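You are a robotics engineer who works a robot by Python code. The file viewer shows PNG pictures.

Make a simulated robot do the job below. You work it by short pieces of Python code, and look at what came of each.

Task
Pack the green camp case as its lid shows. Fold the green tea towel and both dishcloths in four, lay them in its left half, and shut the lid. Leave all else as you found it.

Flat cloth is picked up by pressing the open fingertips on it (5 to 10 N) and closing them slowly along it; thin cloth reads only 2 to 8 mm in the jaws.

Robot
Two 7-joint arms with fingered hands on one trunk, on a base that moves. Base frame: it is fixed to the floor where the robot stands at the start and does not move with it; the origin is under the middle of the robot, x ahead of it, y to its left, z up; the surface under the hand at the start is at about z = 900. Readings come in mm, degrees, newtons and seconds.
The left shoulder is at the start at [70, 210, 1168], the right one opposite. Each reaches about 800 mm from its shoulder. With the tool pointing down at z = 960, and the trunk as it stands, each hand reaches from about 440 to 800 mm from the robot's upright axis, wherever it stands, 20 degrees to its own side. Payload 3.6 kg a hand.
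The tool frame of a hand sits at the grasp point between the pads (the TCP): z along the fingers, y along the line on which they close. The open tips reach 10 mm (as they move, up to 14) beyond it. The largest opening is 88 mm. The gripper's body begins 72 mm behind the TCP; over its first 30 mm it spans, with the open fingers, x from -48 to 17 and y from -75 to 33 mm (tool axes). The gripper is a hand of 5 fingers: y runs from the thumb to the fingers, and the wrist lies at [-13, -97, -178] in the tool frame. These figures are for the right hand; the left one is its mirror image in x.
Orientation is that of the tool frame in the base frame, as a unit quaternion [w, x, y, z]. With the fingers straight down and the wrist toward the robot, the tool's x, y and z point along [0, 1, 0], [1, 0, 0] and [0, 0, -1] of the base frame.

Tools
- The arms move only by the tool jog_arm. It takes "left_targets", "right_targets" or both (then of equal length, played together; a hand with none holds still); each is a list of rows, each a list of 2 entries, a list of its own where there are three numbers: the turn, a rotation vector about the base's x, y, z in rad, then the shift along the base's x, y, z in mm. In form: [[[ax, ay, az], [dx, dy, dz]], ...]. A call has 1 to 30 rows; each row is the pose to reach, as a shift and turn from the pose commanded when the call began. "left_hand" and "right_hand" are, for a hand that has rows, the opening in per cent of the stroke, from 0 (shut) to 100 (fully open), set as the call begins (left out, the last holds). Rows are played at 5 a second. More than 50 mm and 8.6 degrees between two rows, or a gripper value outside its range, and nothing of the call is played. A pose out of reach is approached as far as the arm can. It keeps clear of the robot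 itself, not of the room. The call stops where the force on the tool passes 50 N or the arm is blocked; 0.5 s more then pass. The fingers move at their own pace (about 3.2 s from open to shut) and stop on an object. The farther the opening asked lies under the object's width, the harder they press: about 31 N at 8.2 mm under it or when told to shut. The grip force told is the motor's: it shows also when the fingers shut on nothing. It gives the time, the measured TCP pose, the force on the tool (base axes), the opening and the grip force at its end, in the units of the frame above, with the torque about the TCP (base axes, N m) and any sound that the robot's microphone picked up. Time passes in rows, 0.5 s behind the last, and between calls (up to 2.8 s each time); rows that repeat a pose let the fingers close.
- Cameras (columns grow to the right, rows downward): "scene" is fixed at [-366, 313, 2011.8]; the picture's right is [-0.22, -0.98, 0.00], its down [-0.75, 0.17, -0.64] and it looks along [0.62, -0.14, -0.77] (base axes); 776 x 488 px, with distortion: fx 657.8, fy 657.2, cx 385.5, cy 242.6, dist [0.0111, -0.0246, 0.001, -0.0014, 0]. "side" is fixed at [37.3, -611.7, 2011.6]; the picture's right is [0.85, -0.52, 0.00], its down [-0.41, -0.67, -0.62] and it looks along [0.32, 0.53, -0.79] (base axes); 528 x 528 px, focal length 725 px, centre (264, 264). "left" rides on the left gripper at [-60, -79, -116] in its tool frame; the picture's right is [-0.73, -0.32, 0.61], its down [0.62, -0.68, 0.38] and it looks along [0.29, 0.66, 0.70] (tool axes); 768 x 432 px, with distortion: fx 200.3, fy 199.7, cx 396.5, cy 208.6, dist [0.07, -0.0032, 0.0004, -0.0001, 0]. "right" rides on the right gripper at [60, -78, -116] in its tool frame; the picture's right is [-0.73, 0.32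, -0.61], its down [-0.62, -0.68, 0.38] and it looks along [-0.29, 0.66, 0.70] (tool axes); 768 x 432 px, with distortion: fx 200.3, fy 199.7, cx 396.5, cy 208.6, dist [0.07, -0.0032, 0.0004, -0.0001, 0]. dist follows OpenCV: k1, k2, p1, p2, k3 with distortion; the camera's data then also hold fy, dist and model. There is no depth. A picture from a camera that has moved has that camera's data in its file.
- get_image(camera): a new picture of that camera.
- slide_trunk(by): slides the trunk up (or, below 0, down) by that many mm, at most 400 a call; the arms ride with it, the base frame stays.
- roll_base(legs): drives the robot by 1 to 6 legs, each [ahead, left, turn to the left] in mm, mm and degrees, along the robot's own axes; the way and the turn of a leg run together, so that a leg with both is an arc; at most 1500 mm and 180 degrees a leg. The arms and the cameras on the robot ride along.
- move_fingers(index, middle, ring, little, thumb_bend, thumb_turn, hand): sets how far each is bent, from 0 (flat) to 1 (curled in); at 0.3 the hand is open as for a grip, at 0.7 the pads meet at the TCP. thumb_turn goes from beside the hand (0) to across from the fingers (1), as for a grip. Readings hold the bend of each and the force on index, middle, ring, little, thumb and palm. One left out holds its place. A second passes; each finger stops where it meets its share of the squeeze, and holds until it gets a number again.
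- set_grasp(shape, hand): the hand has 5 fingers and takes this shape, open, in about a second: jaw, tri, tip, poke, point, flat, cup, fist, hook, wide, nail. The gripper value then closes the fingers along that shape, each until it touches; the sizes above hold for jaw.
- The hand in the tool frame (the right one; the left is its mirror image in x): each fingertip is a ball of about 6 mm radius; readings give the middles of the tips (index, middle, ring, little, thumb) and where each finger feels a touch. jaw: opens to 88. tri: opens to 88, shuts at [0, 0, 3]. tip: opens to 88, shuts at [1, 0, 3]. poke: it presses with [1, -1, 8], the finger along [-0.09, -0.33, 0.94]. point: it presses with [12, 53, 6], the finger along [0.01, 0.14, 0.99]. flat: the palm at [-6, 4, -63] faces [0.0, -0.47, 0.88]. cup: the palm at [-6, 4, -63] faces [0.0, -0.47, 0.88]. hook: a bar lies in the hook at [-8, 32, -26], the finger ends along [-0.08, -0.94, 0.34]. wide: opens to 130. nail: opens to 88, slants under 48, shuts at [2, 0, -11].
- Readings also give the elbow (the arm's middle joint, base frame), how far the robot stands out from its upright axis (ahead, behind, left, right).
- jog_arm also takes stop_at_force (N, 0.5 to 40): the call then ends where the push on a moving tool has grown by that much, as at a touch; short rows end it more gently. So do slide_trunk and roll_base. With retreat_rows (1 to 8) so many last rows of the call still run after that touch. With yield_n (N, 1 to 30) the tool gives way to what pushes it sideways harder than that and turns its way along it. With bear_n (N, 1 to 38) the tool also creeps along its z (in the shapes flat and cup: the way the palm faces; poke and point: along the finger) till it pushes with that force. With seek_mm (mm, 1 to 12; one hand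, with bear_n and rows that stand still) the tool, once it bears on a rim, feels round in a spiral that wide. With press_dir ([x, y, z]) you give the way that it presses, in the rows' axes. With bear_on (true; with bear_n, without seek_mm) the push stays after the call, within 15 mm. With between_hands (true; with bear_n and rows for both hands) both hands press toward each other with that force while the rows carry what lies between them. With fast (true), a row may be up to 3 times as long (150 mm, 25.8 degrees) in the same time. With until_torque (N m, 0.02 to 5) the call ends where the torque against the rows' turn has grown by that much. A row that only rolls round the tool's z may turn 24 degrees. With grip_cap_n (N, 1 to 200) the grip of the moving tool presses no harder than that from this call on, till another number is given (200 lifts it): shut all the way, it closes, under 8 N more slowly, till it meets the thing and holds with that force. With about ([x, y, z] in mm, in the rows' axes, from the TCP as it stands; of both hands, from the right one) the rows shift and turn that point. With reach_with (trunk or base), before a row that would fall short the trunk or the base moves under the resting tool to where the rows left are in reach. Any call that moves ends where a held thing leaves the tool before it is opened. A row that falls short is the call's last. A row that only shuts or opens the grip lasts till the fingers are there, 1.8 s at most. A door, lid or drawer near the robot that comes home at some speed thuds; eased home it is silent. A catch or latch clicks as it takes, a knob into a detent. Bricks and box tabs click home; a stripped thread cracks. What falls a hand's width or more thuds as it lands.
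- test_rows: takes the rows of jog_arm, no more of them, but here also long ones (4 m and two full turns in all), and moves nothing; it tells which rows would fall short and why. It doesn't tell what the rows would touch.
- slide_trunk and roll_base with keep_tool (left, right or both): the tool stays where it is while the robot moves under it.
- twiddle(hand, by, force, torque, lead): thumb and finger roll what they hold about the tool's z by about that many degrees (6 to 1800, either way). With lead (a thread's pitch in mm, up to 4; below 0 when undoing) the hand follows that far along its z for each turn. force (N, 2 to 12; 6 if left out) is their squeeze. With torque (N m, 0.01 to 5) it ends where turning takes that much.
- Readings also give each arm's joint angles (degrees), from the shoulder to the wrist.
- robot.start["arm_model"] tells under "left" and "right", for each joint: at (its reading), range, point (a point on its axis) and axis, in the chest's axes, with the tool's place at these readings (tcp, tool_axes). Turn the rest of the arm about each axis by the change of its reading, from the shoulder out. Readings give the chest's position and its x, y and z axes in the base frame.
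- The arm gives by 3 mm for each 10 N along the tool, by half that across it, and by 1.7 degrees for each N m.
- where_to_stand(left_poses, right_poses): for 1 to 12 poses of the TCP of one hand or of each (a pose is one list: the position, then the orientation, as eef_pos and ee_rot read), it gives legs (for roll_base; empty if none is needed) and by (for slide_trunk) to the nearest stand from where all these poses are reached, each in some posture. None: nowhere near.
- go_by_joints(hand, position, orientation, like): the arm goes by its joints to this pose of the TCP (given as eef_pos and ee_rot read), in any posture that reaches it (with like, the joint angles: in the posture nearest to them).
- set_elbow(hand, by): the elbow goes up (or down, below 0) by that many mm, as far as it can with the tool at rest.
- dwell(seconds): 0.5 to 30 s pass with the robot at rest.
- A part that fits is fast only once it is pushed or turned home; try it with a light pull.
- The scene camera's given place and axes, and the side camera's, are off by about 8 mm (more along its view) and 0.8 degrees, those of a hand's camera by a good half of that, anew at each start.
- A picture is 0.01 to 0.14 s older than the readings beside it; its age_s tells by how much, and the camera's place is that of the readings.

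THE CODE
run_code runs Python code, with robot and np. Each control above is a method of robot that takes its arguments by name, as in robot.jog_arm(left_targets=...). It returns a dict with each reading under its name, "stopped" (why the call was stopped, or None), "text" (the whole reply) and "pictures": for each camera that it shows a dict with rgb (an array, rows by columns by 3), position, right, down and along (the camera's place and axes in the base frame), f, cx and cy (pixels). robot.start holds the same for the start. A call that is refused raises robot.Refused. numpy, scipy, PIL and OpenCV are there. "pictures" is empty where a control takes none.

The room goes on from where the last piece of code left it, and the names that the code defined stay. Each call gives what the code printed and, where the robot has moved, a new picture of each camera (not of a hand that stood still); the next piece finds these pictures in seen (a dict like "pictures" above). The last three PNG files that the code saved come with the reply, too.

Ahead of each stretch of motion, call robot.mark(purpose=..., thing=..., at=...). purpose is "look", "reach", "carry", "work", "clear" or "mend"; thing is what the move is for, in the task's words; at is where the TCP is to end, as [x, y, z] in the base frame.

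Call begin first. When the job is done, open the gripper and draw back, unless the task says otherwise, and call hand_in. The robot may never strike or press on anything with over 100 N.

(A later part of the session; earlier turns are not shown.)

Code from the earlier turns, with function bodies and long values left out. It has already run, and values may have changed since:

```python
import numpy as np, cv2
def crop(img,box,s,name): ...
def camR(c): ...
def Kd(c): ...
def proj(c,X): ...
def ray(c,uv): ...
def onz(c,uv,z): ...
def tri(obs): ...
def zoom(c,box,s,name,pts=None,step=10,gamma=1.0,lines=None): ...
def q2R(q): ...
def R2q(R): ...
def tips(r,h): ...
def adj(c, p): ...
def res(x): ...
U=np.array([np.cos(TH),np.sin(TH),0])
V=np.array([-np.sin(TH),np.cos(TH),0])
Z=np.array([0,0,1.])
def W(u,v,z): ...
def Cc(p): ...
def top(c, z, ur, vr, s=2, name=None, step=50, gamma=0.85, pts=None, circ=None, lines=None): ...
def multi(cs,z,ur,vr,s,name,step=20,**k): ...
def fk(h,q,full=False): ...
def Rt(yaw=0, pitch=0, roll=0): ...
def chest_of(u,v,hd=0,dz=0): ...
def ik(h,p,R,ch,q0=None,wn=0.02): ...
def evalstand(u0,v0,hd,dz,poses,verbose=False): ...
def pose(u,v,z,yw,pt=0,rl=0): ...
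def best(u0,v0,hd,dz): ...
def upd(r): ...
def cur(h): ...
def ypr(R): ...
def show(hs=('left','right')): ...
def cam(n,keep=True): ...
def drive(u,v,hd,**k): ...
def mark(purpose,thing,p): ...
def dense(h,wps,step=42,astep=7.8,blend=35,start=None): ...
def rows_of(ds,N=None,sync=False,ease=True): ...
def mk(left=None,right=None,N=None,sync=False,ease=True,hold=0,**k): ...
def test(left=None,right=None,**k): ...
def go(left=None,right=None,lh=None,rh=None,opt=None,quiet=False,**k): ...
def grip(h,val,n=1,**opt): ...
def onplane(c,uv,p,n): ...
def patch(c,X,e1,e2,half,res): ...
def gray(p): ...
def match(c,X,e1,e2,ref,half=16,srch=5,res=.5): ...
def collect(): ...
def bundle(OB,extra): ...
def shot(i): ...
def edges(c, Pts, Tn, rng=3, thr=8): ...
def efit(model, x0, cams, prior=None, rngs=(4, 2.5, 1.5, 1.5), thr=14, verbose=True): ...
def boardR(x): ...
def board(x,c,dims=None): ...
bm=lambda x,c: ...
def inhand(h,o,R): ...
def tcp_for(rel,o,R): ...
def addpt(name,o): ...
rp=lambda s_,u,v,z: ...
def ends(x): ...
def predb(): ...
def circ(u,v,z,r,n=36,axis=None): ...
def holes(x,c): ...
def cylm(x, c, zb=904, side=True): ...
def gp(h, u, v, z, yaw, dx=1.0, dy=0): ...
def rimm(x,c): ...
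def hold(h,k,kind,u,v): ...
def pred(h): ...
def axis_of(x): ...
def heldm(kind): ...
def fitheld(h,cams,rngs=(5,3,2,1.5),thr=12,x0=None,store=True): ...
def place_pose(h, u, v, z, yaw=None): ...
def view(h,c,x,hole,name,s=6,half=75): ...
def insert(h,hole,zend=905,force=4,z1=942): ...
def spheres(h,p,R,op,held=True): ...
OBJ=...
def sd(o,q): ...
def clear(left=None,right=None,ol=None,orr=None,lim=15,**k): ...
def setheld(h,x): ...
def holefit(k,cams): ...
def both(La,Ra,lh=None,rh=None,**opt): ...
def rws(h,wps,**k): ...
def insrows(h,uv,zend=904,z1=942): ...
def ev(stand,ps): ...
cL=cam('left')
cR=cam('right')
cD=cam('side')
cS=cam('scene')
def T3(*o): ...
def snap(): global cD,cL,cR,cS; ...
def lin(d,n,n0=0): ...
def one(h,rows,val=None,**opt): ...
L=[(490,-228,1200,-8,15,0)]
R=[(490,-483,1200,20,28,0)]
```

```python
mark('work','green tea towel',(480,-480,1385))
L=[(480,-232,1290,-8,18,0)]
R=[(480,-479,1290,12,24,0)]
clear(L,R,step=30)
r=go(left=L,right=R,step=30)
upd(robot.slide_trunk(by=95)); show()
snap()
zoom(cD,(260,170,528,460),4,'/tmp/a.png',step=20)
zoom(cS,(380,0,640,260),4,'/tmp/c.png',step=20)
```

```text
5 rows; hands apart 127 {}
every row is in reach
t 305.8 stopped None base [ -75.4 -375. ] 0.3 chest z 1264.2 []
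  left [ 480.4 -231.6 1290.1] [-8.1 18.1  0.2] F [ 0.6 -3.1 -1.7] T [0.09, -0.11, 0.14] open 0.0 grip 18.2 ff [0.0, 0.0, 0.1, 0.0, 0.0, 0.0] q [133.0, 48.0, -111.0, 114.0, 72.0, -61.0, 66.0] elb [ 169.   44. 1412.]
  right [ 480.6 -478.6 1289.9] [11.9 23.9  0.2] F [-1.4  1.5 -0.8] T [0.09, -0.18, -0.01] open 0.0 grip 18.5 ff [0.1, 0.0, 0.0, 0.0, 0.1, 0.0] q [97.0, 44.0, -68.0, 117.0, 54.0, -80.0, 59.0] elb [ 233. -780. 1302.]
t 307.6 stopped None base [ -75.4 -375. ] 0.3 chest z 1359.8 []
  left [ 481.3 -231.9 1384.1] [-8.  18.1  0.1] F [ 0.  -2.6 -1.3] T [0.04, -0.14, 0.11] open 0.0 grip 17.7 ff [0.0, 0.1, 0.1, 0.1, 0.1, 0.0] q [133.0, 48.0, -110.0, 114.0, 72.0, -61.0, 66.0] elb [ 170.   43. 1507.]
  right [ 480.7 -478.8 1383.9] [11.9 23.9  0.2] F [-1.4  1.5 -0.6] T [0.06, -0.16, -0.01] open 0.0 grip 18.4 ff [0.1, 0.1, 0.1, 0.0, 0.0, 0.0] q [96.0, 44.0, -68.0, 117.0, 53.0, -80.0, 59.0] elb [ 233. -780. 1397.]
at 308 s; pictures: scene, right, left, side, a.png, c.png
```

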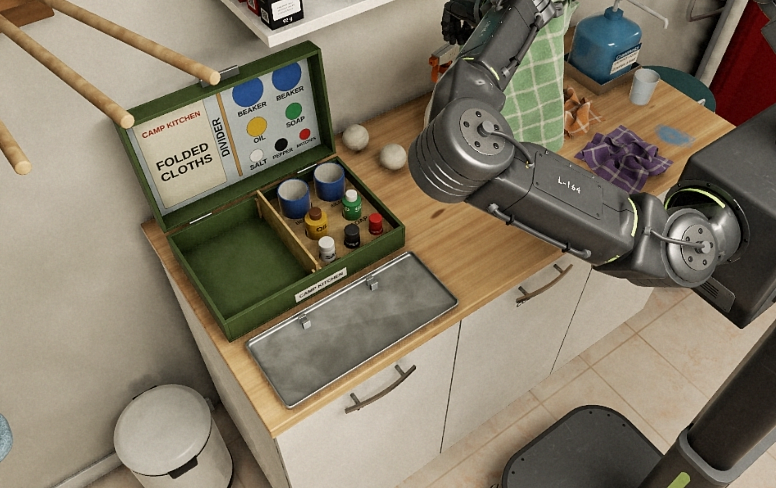

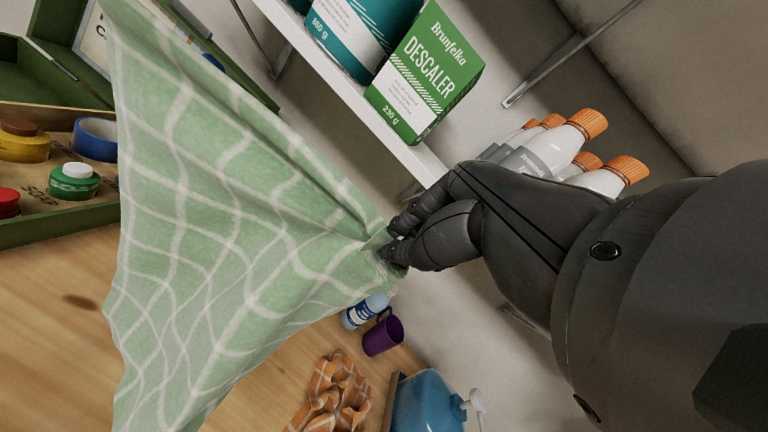

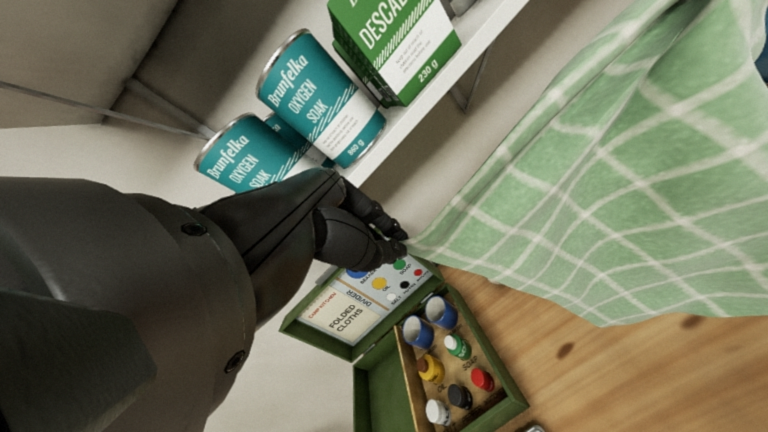

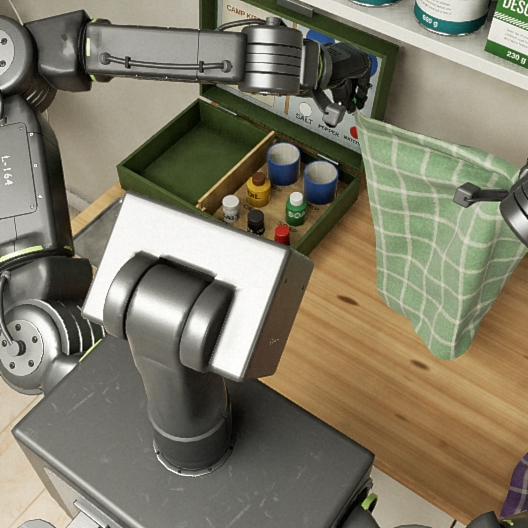

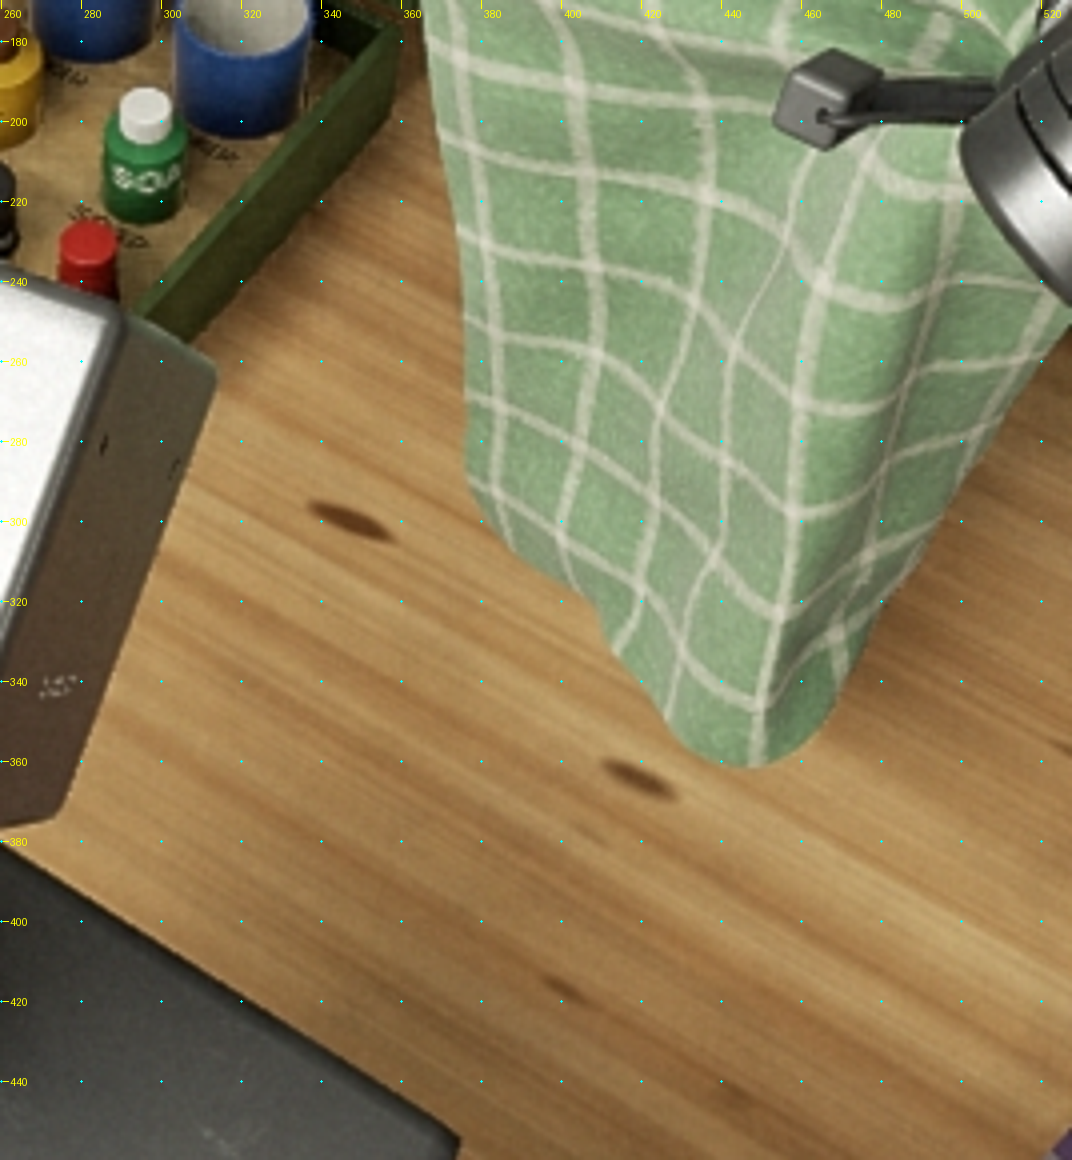

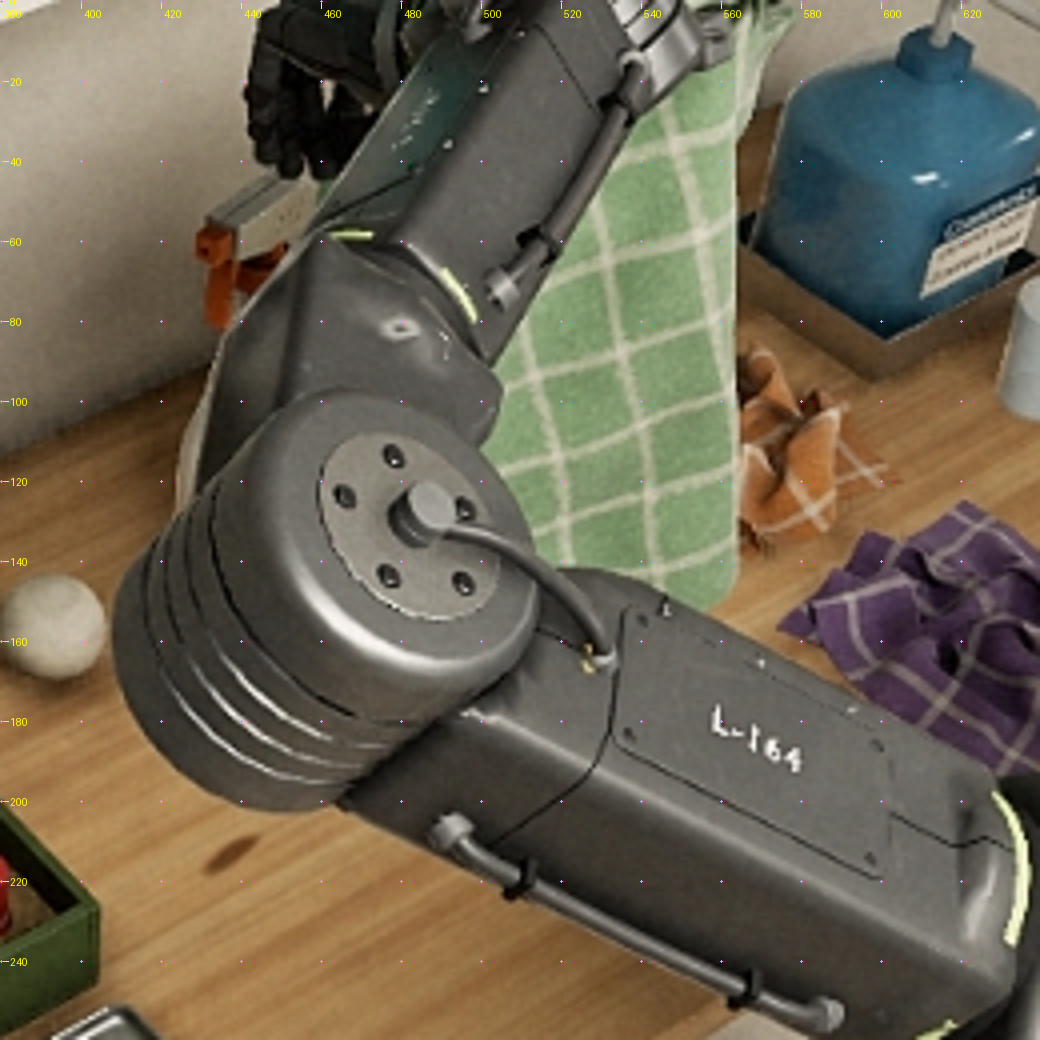

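```python
zoom(cD,(340,90,528,380),4,'/tmp/a.png',step=20)
zoom(cR,(80,0,480,432),3,'/tmp/b.png',step=20)
zoom(cL,(380,0,768,360),3,'/tmp/c.png',step=20)
```

```text
at 308 s; pictures: a.png, b.png, c.png
```

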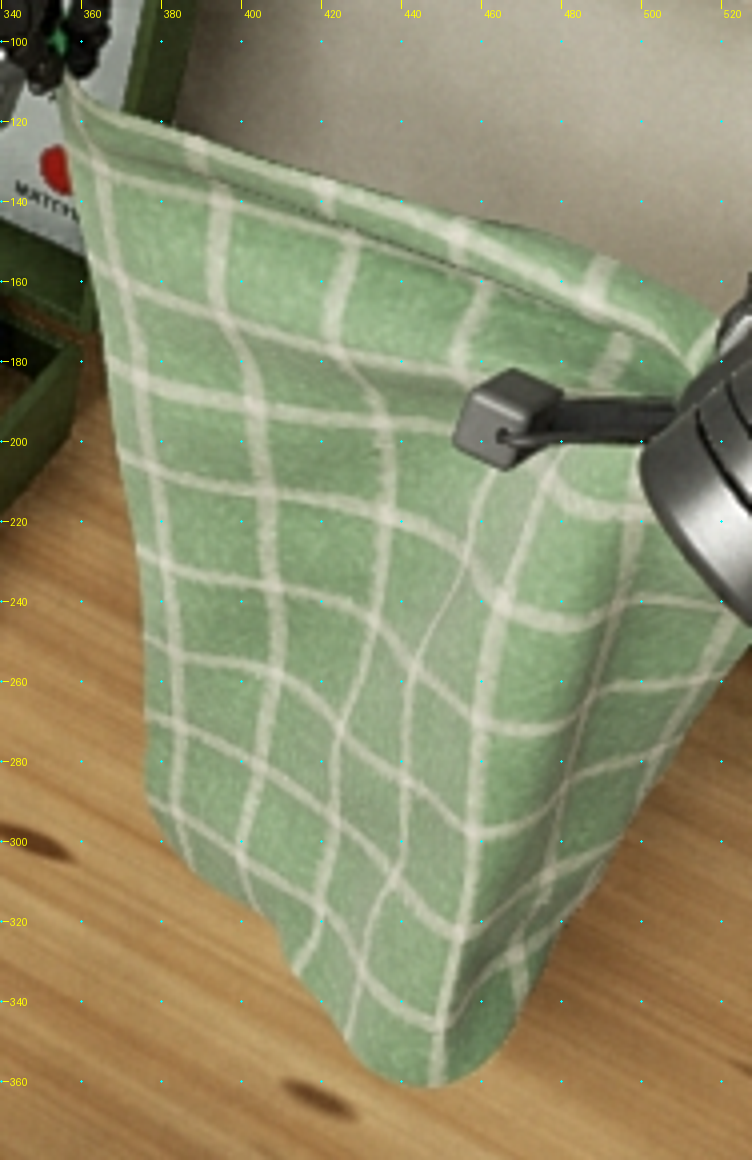

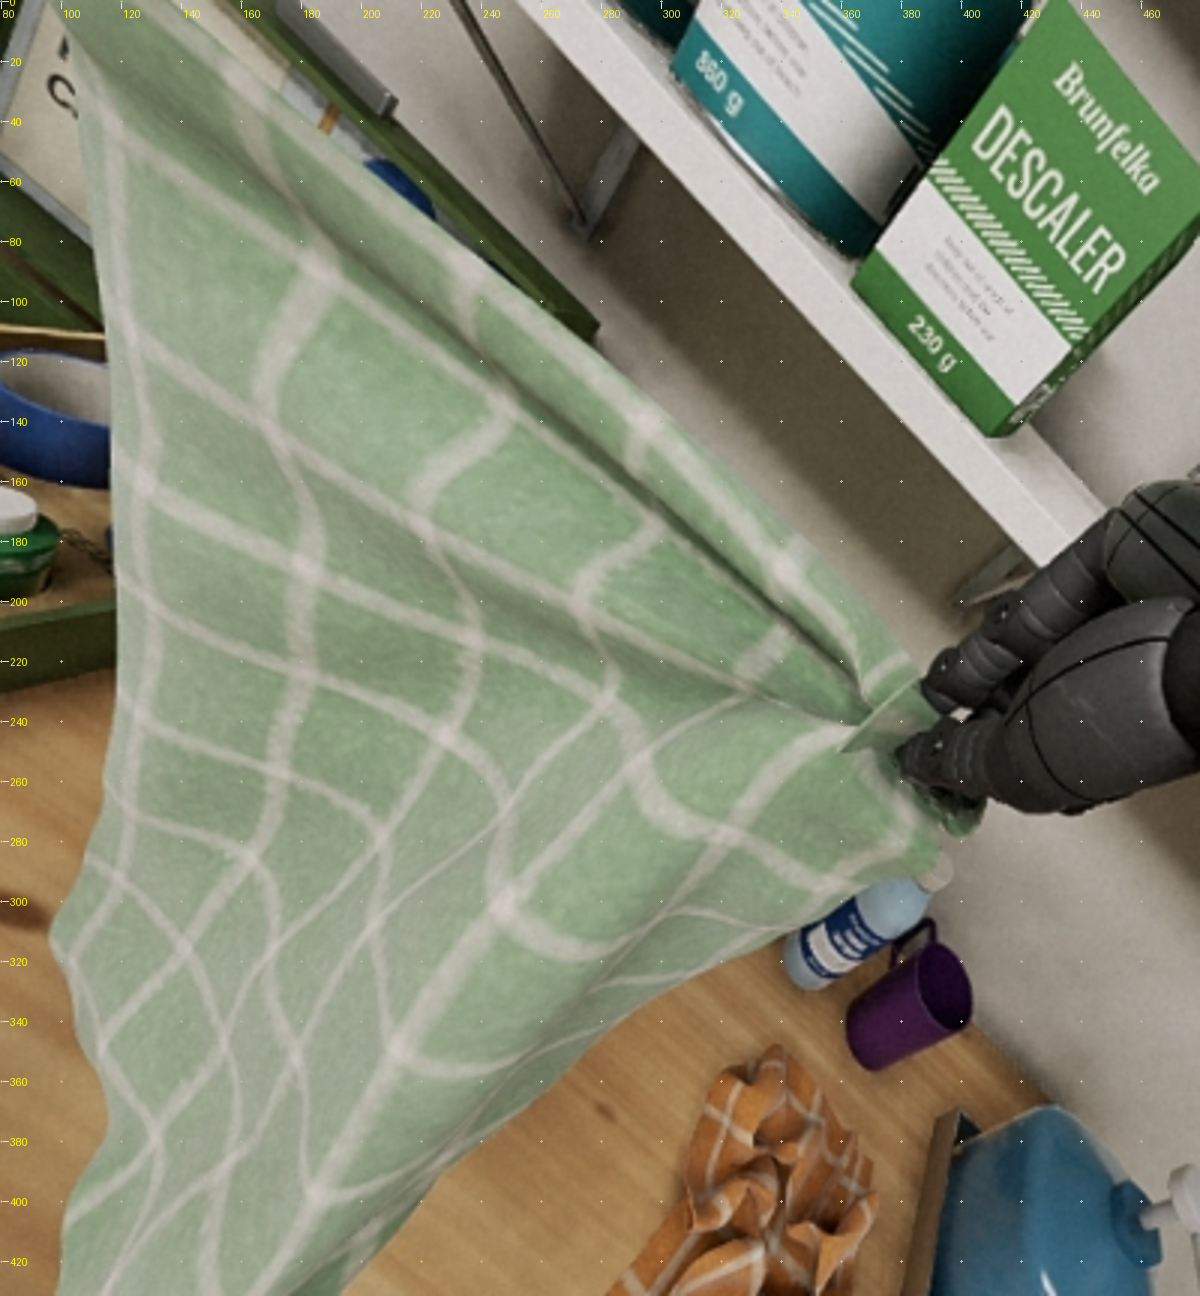

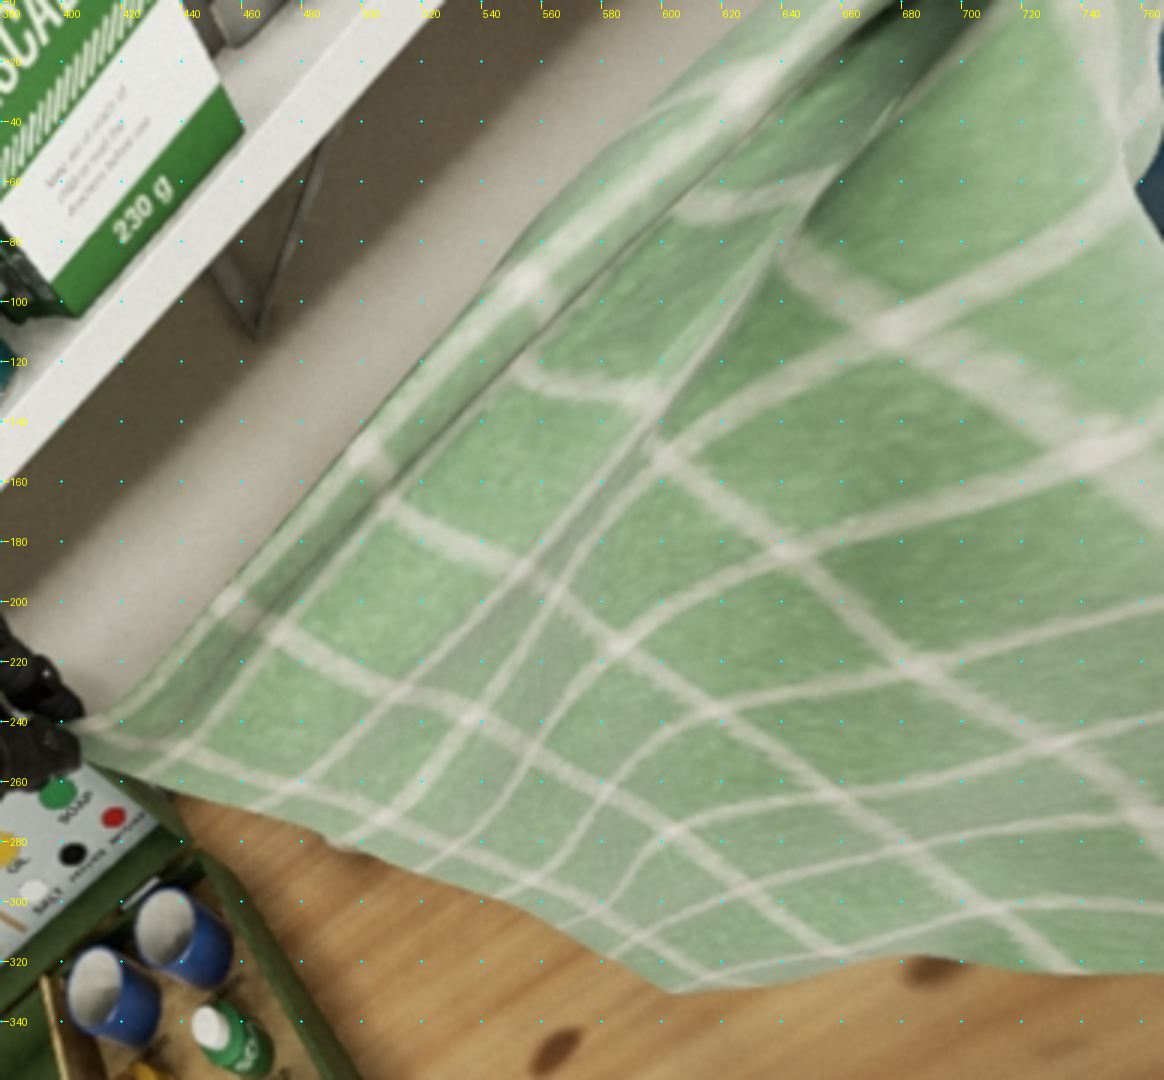

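```python
print('BL corner'); T3((cD,(385,305)),(cL,(603,330))); T3((cD,(385,305)),(cR,(96,311)));T3((cL,(603,330)),(cR,(96,311)))
print('line1 x last'); T3((cD,(382,294)),(cL,(613,324)),(cR,(102,319)))
print('line2 x last'); T3((cD,(399,304)),(cL,(657,317)),(cR,(114,349)))
print('line3 x last'); T3((cD,(419,316)),(cL,(707,302)),(cR,(130,380)))
for z in (965,985,1005):
    print(z,[np.round(Cc(onz(cD,p,z))).tolist() if len(np.shape(onz(cD,p,z)))==1 else None for p in [(385,305),(404,318),(413,334),(426,351),(447,361),(470,342),(478,323)]])
for st in [(-75,-375,0,190),(-150,-375,0,190),(-190,-375,0,190),(-190,-375,0,120),(-220,-375,0,120)]:
    ev(st,[('left','hi',620,-232,1330,-8,35,0),('right','hi',620,-479,1330,10,35,0),('left','mid',450,-232,1130,-8,25,0),('right','mid',470,-479,1130,10,25,0),
           ('left','lo',240,-232,925,-8,10,0),('right','lo',280,-479,930,0,10,0),('left','lo0',240,-232,925,-20,0,0),('right','lo0',280,-479,930,10,0,0),('left','far',640,-240,911,0,0,0),('right','far',640,-510,911,0,0,0)])
```

```text
BL corner
[ 503.7 -321.5  970.3] [3.2, 3.8]
[ 485.9 -320.1 1012.5] [9.3, 12.4]
[ 481.5 -312.3 1037.6] [1.2, 1.8]
line1 x last
[ 479.3 -326.1 1038.6] [0.9, 0.9, 1.4]
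line2 x last
[ 461.7 -364.5 1058.4] [0.7, 1.3, 1.8]
line3 x last
[ 448.8 -403.7 1074.1] [0.6, 0.9, 1.5]
965 [None, None, None, None, None, None, None]
985 [None, None, None, None, None, None, None]
1005 [None, None, None, None, None, None, None]
(-75, -375, 0, 190) l.hi:27 r.hi:26 l.mid:14 r.mid:14 l.lo:13 r.lo:19 l.lo0:13 r.lo0:7 l.far:X48 r.far:X48
(-150, -375, 0, 190) l.hi:35 r.hi:35 l.mid:23 r.mid:23 l.lo:20 r.lo:14 l.lo0:23 r.lo0:15 l.far:X230 r.far:X228
(-190, -375, 0, 190) l.hi:41 r.hi:37 l.mid:27 r.mid:27 l.lo:22 r.lo:13 l.lo0:27 r.lo0:18 l.far:X267 r.far:X265
(-190, -375, 0, 120) l.hi:38 r.hi:33 l.mid:24 r.mid:24 l.lo:13 r.lo:3 l.lo0:20 r.lo0:15 l.far:X188 r.far:X188
(-220, -375, 0, 120) l.hi:X23 r.hi:X30 l.mid:26 r.mid:27 l.lo:16 r.lo:7 l.lo0:23 r.lo0:17 l.far:X233 r.far:X233
at 308 s; pictures: none, as the robot has not moved
```

```python
mark('work','green tea towel',(480,-468,1315))
R=[(480,-468,1315,-5,24,0)]
clear(None,R,step=20)
r=go(right=R,step=20,hold=2)
snap()
zoom(cD,(340,90,528,400),4,'/tmp/a.png',step=20)
zoom(cR,(40,0,480,432),3,'/tmp/b.png',step=20)
zoom(cL,(380,0,768,380),3,'/tmp/c.png',step=20)
```

```text
5 rows; hands apart 103 {}
every row is in reach
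t 309.7 stopped None base [ -75.4 -375. ] 0.3 chest z 1359.5 []
  right [ 479.7 -468.  1315.7] [-5.3 24.3  0.1] F [-1.2  2.4  1.4] T [0.06, -0.03, 0.05] open 0.0 grip 17.5 ff [0.0, 0.0, 0.1, 0.1, 0.0, 0.0] q [118.0, 37.0, -105.0, 120.0, 48.0, -81.0, 96.0] elb [ 233. -746. 1475.]
at 310 s; pictures: scene, right, side, a.png, b.png, c.png
```

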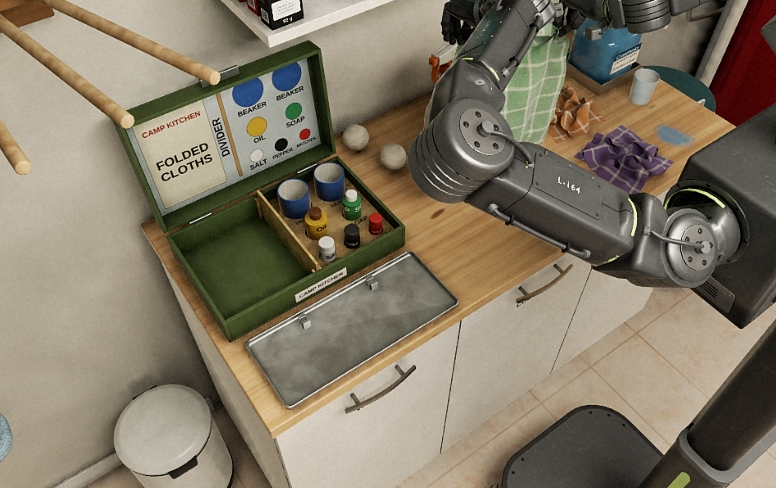

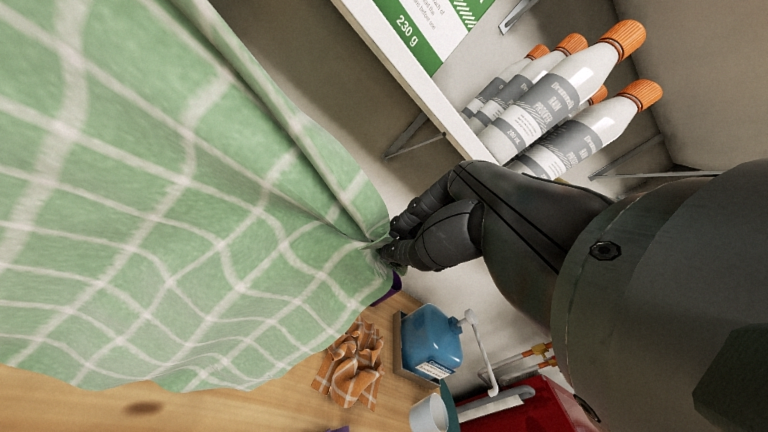

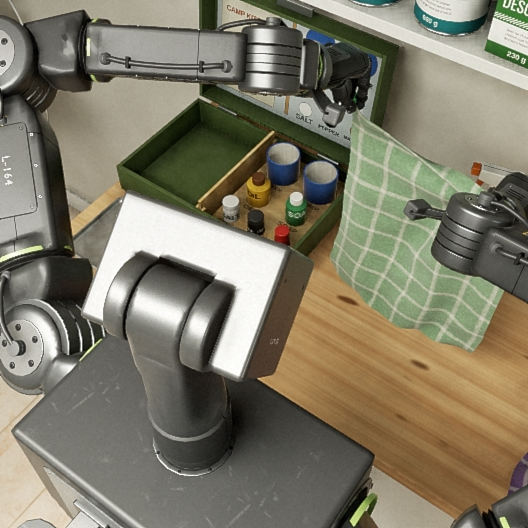

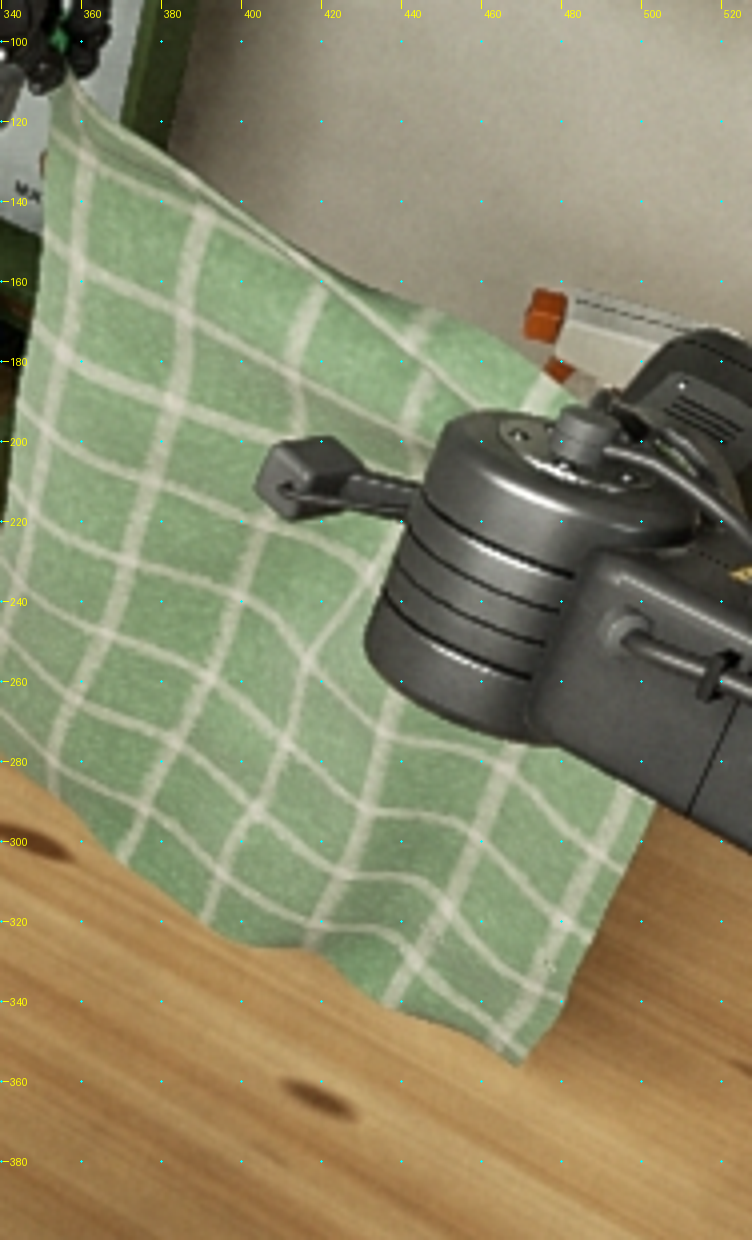

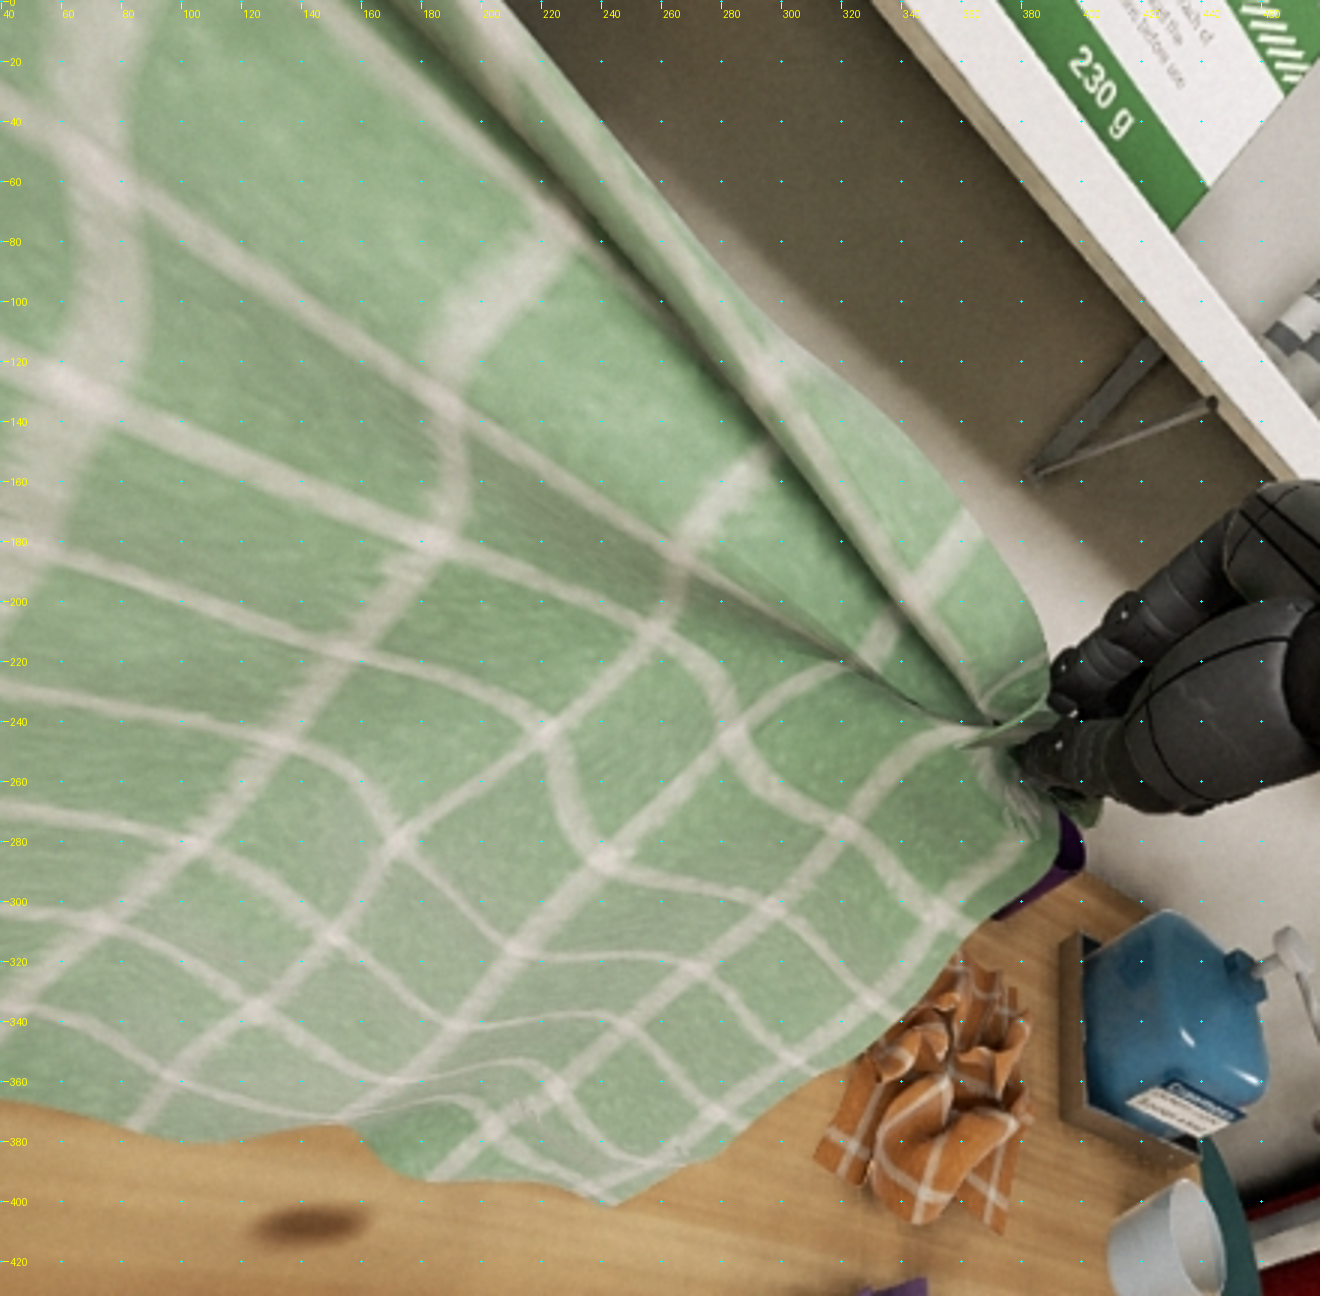

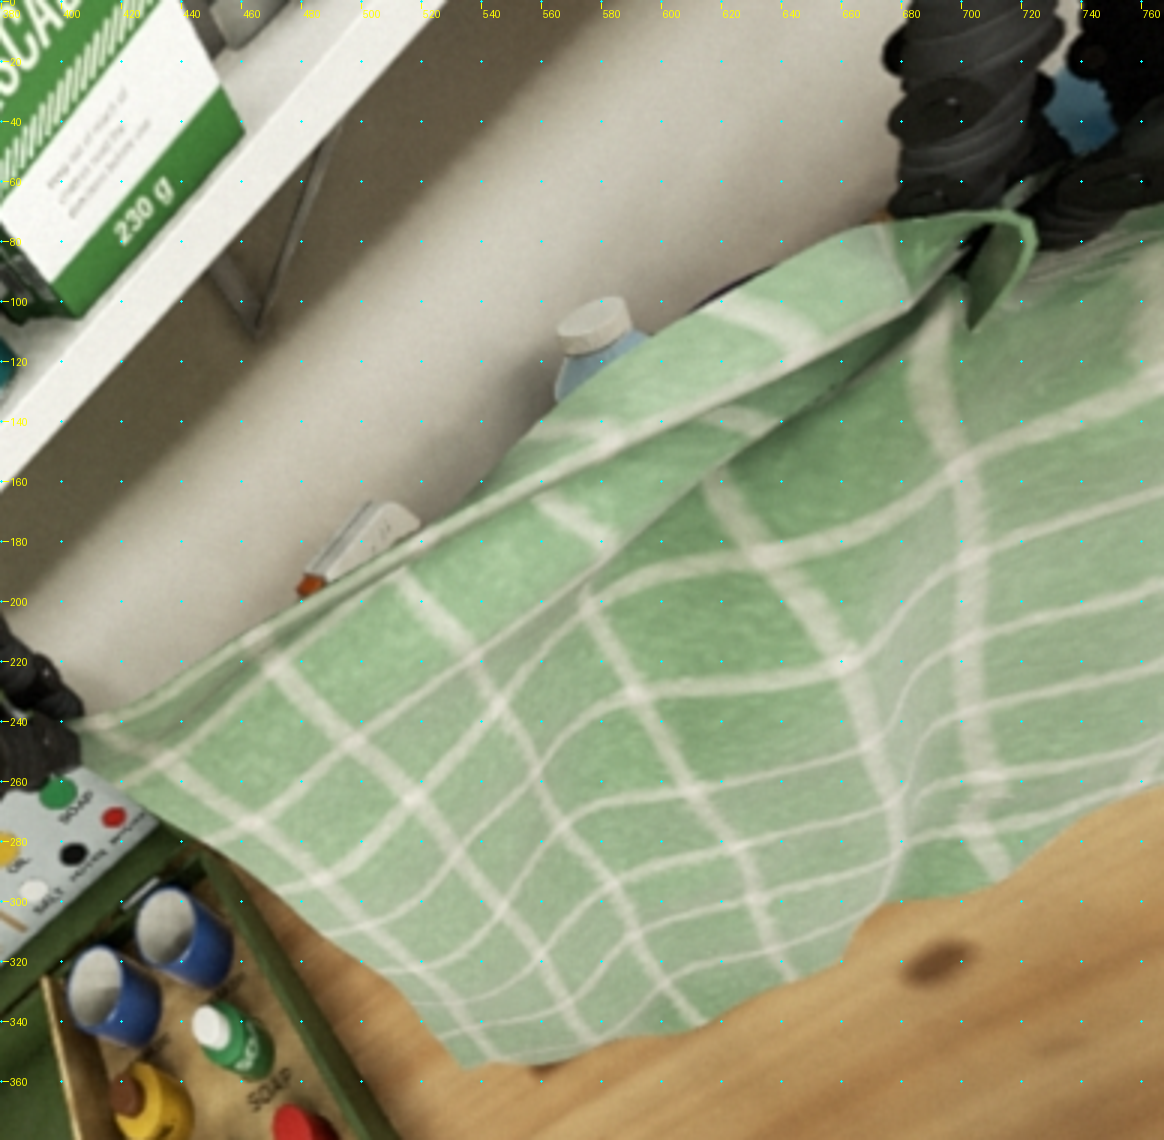

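```python
zoom(cD,(320,230,420,330),8,'/tmp/a.png',step=10)
print('BR'); T3((cD,(469,356)),(cR,(244,401)))
print('l7 last'); T3((cD,(467,350)),(cR,(238,396)))
print('l6 last'); T3((cD,(443,331)),(cR,(203,376)))
print('l4 last'); T3((cD,(395,308)),(cR,(95,359)),(cL,(634,316)))
print('l3 last'); T3((cD,(376,293)),(cL,(600,328)))
print('l2 last'); T3((cD,(353,279)),(cL,(568,341)))
print('BL'); T3((cD,(332,262)),(cL,(534,355)))
print('l1,h2'); T3((cD,(360,129)),(cL,(436,254)))
print('l2,h2'); T3((cD,(389,143)),(cL,(472,221)))
print('l2,h3'); T3((cD,(386,168)),(cL,(496,248)))
print('l3,h3'); T3((cD,(413,183)),(cL,(537,220)))
print('l3,h4'); T3((cD,(413,199)),(cL,(544,236)))
print('l6 pinch'); T3((cR,(360,244)),(cL,(692,103)))
print('corner A'); T3((cR,(359,248)),(cL,(703,109)))
print('l6,h3'); T3((cR,(321,275)),(cL,(699,155)))
```

```text
BR
[ 465.  -494.4 1024.4] [1.2, 2.5]
l7 last
[ 468.1 -486.  1028.9] [0.2, 0.4]
l6 last
[ 476.3 -440.4 1032.1] [0.3, 0.7]
l4 last
[ 479.1 -354.2 1020.5] [0.6, 2.5, 2.1]
l3 last
[ 488.8 -312.5 1017.4] [0.3, 0.4]
l2 last
[ 496.9 -264.5 1010.4] [0.9, 1.1]
BL
[ 509.5 -209.9 1004. ] [1.4, 1.5]
l1,h2
[ 477.7 -247.  1351.2] [0.5, 0.8]
l2,h2
[ 487.2 -287.9 1341.8] [0.0, 0.1]
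l2,h3
[ 492.7 -287.1 1289.7] [0.7, 1.0]
l3,h3
[ 489.2 -331.6 1289.1] [0.8, 1.3]
l3,h4
[ 500.6 -332.4 1247.5] [1.1, 1.6]
l6 pinch
[ 477.2 -449.6 1299.7] [3.0, 3.1]
corner A
[ 471.8 -448.3 1298.2] [0.0, 0.0]
l6,h3
[ 471.4 -443.8 1257. ] [0.0, 0.0]
at 310 s; pictures: a.png
```

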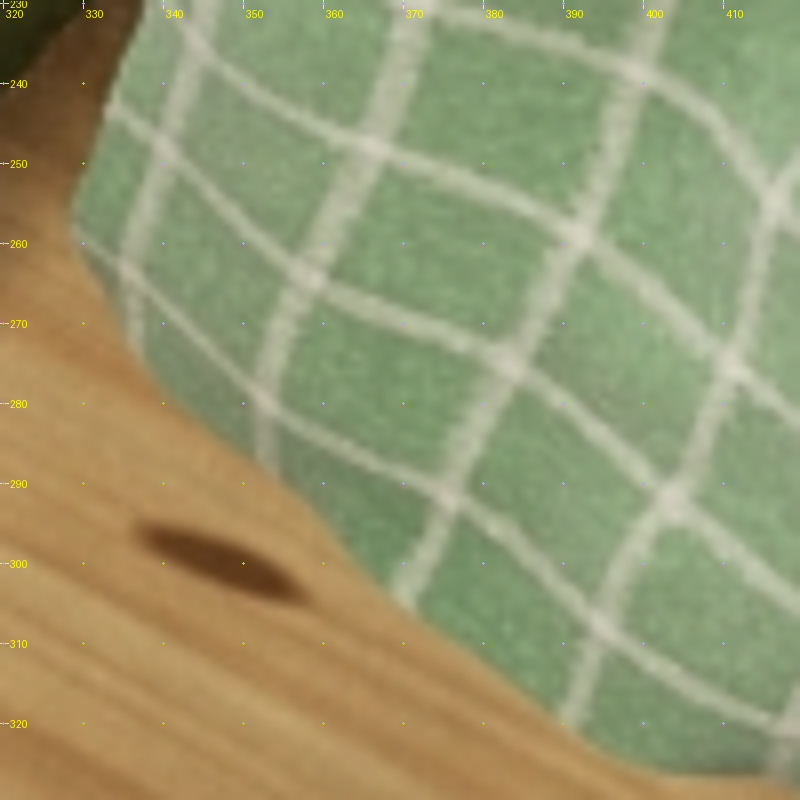

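```python
def uzline(c,uv):
    d=ray(c,uv)[0]; p=Cc(np.array(c['position'],float)); dd=np.array([d@U,d@V,d@Z]); return p[[0,2]],dd[[0,2]]/np.linalg.norm(dd[[0,2]])
A=[];b=[]
for c,uv in [(cR,(400,65)),(cL,(440,87)),(cD,(480,73)),(cS,(320,26))]:
    p,d=uzline(c,uv); n=np.array([-d[1],d[0]]); A.append(n); b.append(n@p); print(p.round(),d.round(3))
x=np.linalg.lstsq(np.array(A),np.array(b),rcond=None)[0]; print(x, np.array(A)@x-b)
zoom(cD,(330,0,528,130),5,'/tmp/a.png',step=20)
```

```text
[ 362. 1388.] [1.  0.1]
[ 353. 1474.] [ 1.  -0.2]
[-196. 2005.] [ 0.8 -0.6]
[-222. 2008.] [ 0.8 -0.6]
[ 612.9 1406.7] [ 2.3 -3.8  3.1 -1.4]
at 310 s; pictures: a.png
```

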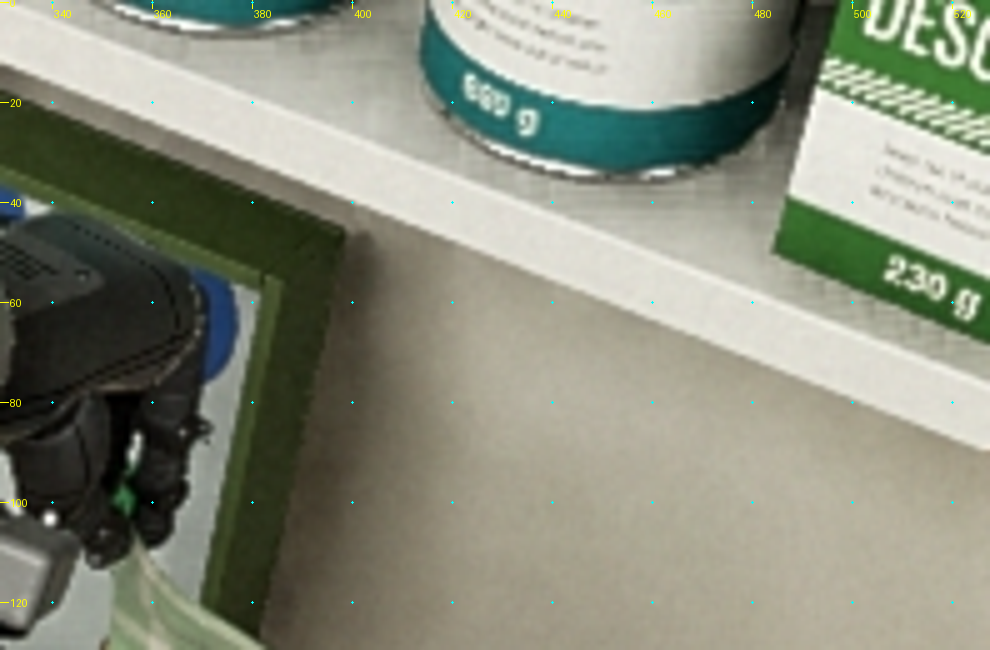

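```python
_sd=sd
def sd(o,q):
    if o[0]=='over':  # overhead box: u>=u0, z in [z0,z1]
        du=o[1]-q[:,0]; dz=np.maximum(o[2]-q[:,2],q[:,2]-o[3]); return np.hypot(np.maximum(du,0),np.maximum(dz,0))+np.minimum(np.maximum(du,dz),0)
    return _sd(o,q)
OBJ['shelf']=('over',610,1403,1650)
L=[(530,-232,1335,-8,30,0),(592,-232,1316,-8,36,0),(575,-232,1258,-8,34,0,{'step':20}),(370,-232,1052,-8,20,0),(252,-232,932,-10,8,0)]
R=[(532,-465,1262,-3,30,0),(598,-464,1241,0,36,0),(585,-464,1183,0,34,0,{'step':20}),(400,-463,997,0,22,0),(340,-462,938,0,18,0)]
clear(L,R,step=30,sync=True,lim=40,blend=25)
```

```text
25 rows; hands apart 100 {}
right hand would fall short: row 20, 21, 22, 23, 24, 25 (row 20: joint 3, 6 at its end (1 is at the shoulder); short by 13.0 mm and 1.0 degrees; another posture of the arm reaches the last pose; with reach_with the robot looks for a place from which the rows are in reach)
at 312 s; pictures: scene, side
```

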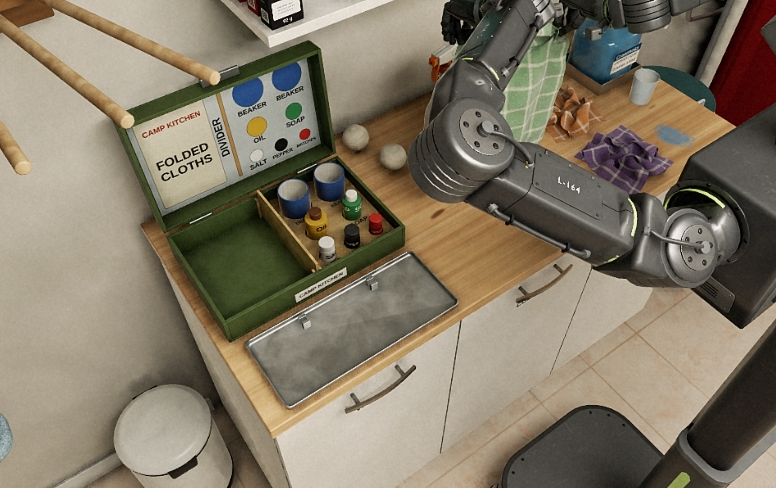

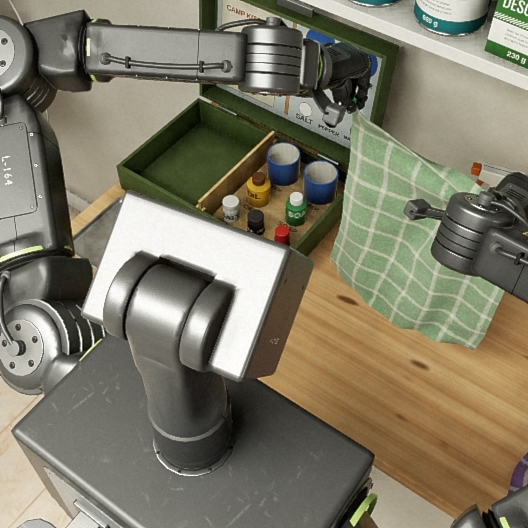

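```python
for y1,y2,p2,p3 in [(10,15,22,18),(10,20,28,25),(15,25,25,15),(5,10,30,30)]:
    R=[(532,-465,1262,0,30,0),(598,-464,1241,y1/2,36,0),(585,-464,1183,y1,34,0,{'step':20}),(400,-463,997,y2,p2,0),(340,-462,938,y2,p3,0)]
    print(y1,y2,p2,p3); clear(L,R,step=30,sync=True,lim=60,blend=25)
```

```text
10 15 22 18
25 rows; hands apart 103 {('left', 'shelf'): (41.3, 5.0, 5.0)}
every row is in reach
10 20 28 25
25 rows; hands apart 103 {('left', 'shelf'): (41.3, 5.0, 5.0)}
every row is in reach
15 25 25 15
25 rows; hands apart 103 {('left', 'shelf'): (41.3, 5.0, 5.0)}
every row is in reach
5 10 30 30
25 rows; hands apart 103 {('left', 'shelf'): (41.3, 5.0, 5.0)}
every row is in reach
at 312 s; pictures: scene, side
```

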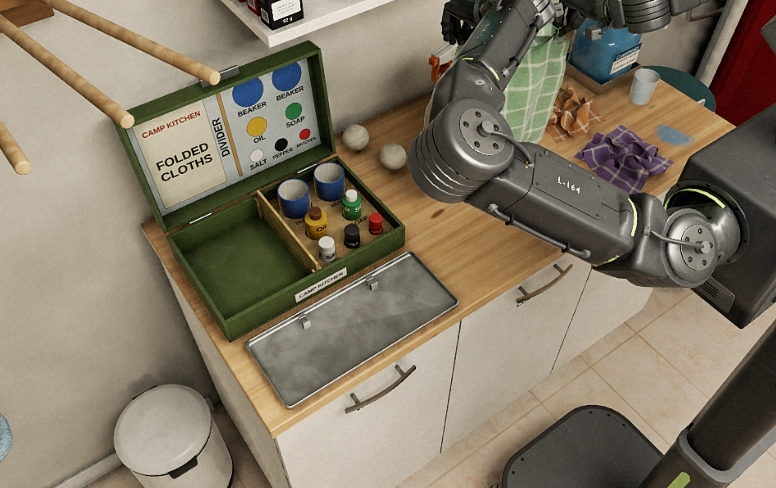

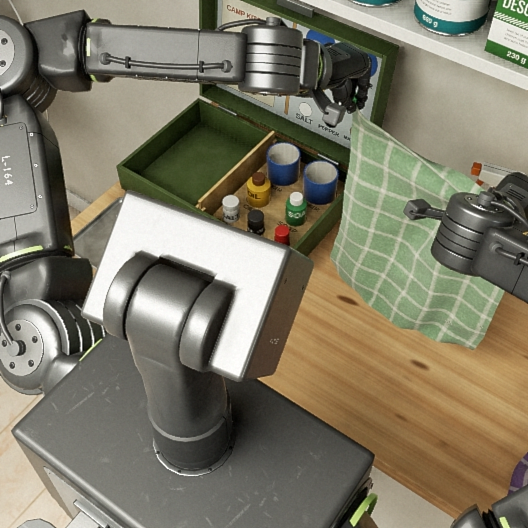

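```python
mark('work','green tea towel',(470,-463,1068))
L=[(530,-232,1335,-8,30,0),(592,-232,1316,-8,36,0),(575,-232,1258,-8,34,0,{'step':20}),(445,-232,1128,-8,26,0)]
R=[(532,-465,1262,0,30,0),(598,-464,1241,2,36,0),(585,-464,1183,5,34,0,{'step':20}),(465,-463,1063,8,30,0)]
r=go(left=L,right=R,step=28,sync=True,blend=25)
snap()
multi([cS,cD],904,(250,750),(-620,-120),1.3,'/tmp/top.png',50)
```

```text
t 316.4 stopped None base [ -75.4 -375. ] 0.3 chest z 1360.7 []
  left [ 444.4 -231.9 1129. ] [-8.1 26.3  0.2] F [ 0.7 -2.5 -1.6] T [0.09, -0.1, 0.16] open 0.0 grip 17.8 ff [0.0, 0.1, 0.0, 0.1, 0.0, 0.1] q [94.0, 52.0, -119.0, 130.0, 5.0, -65.0, 102.0] elb [ 204.   63. 1359.]
  right [ 464.6 -464.3 1063.4] [ 8.2 29.9 -0.3] F [-1.4  0.1  0.1] T [0.1, -0.1, 0.06] open 0.0 grip 18.1 ff [0.1, 0.0, 0.0, 0.0, 0.0, 0.0] q [84.0, 37.0, -122.0, 117.0, -6.0, -70.0, 113.0] elb [ 254. -750. 1319.]
at 317 s; pictures: scene, right, left, side, top.png
```

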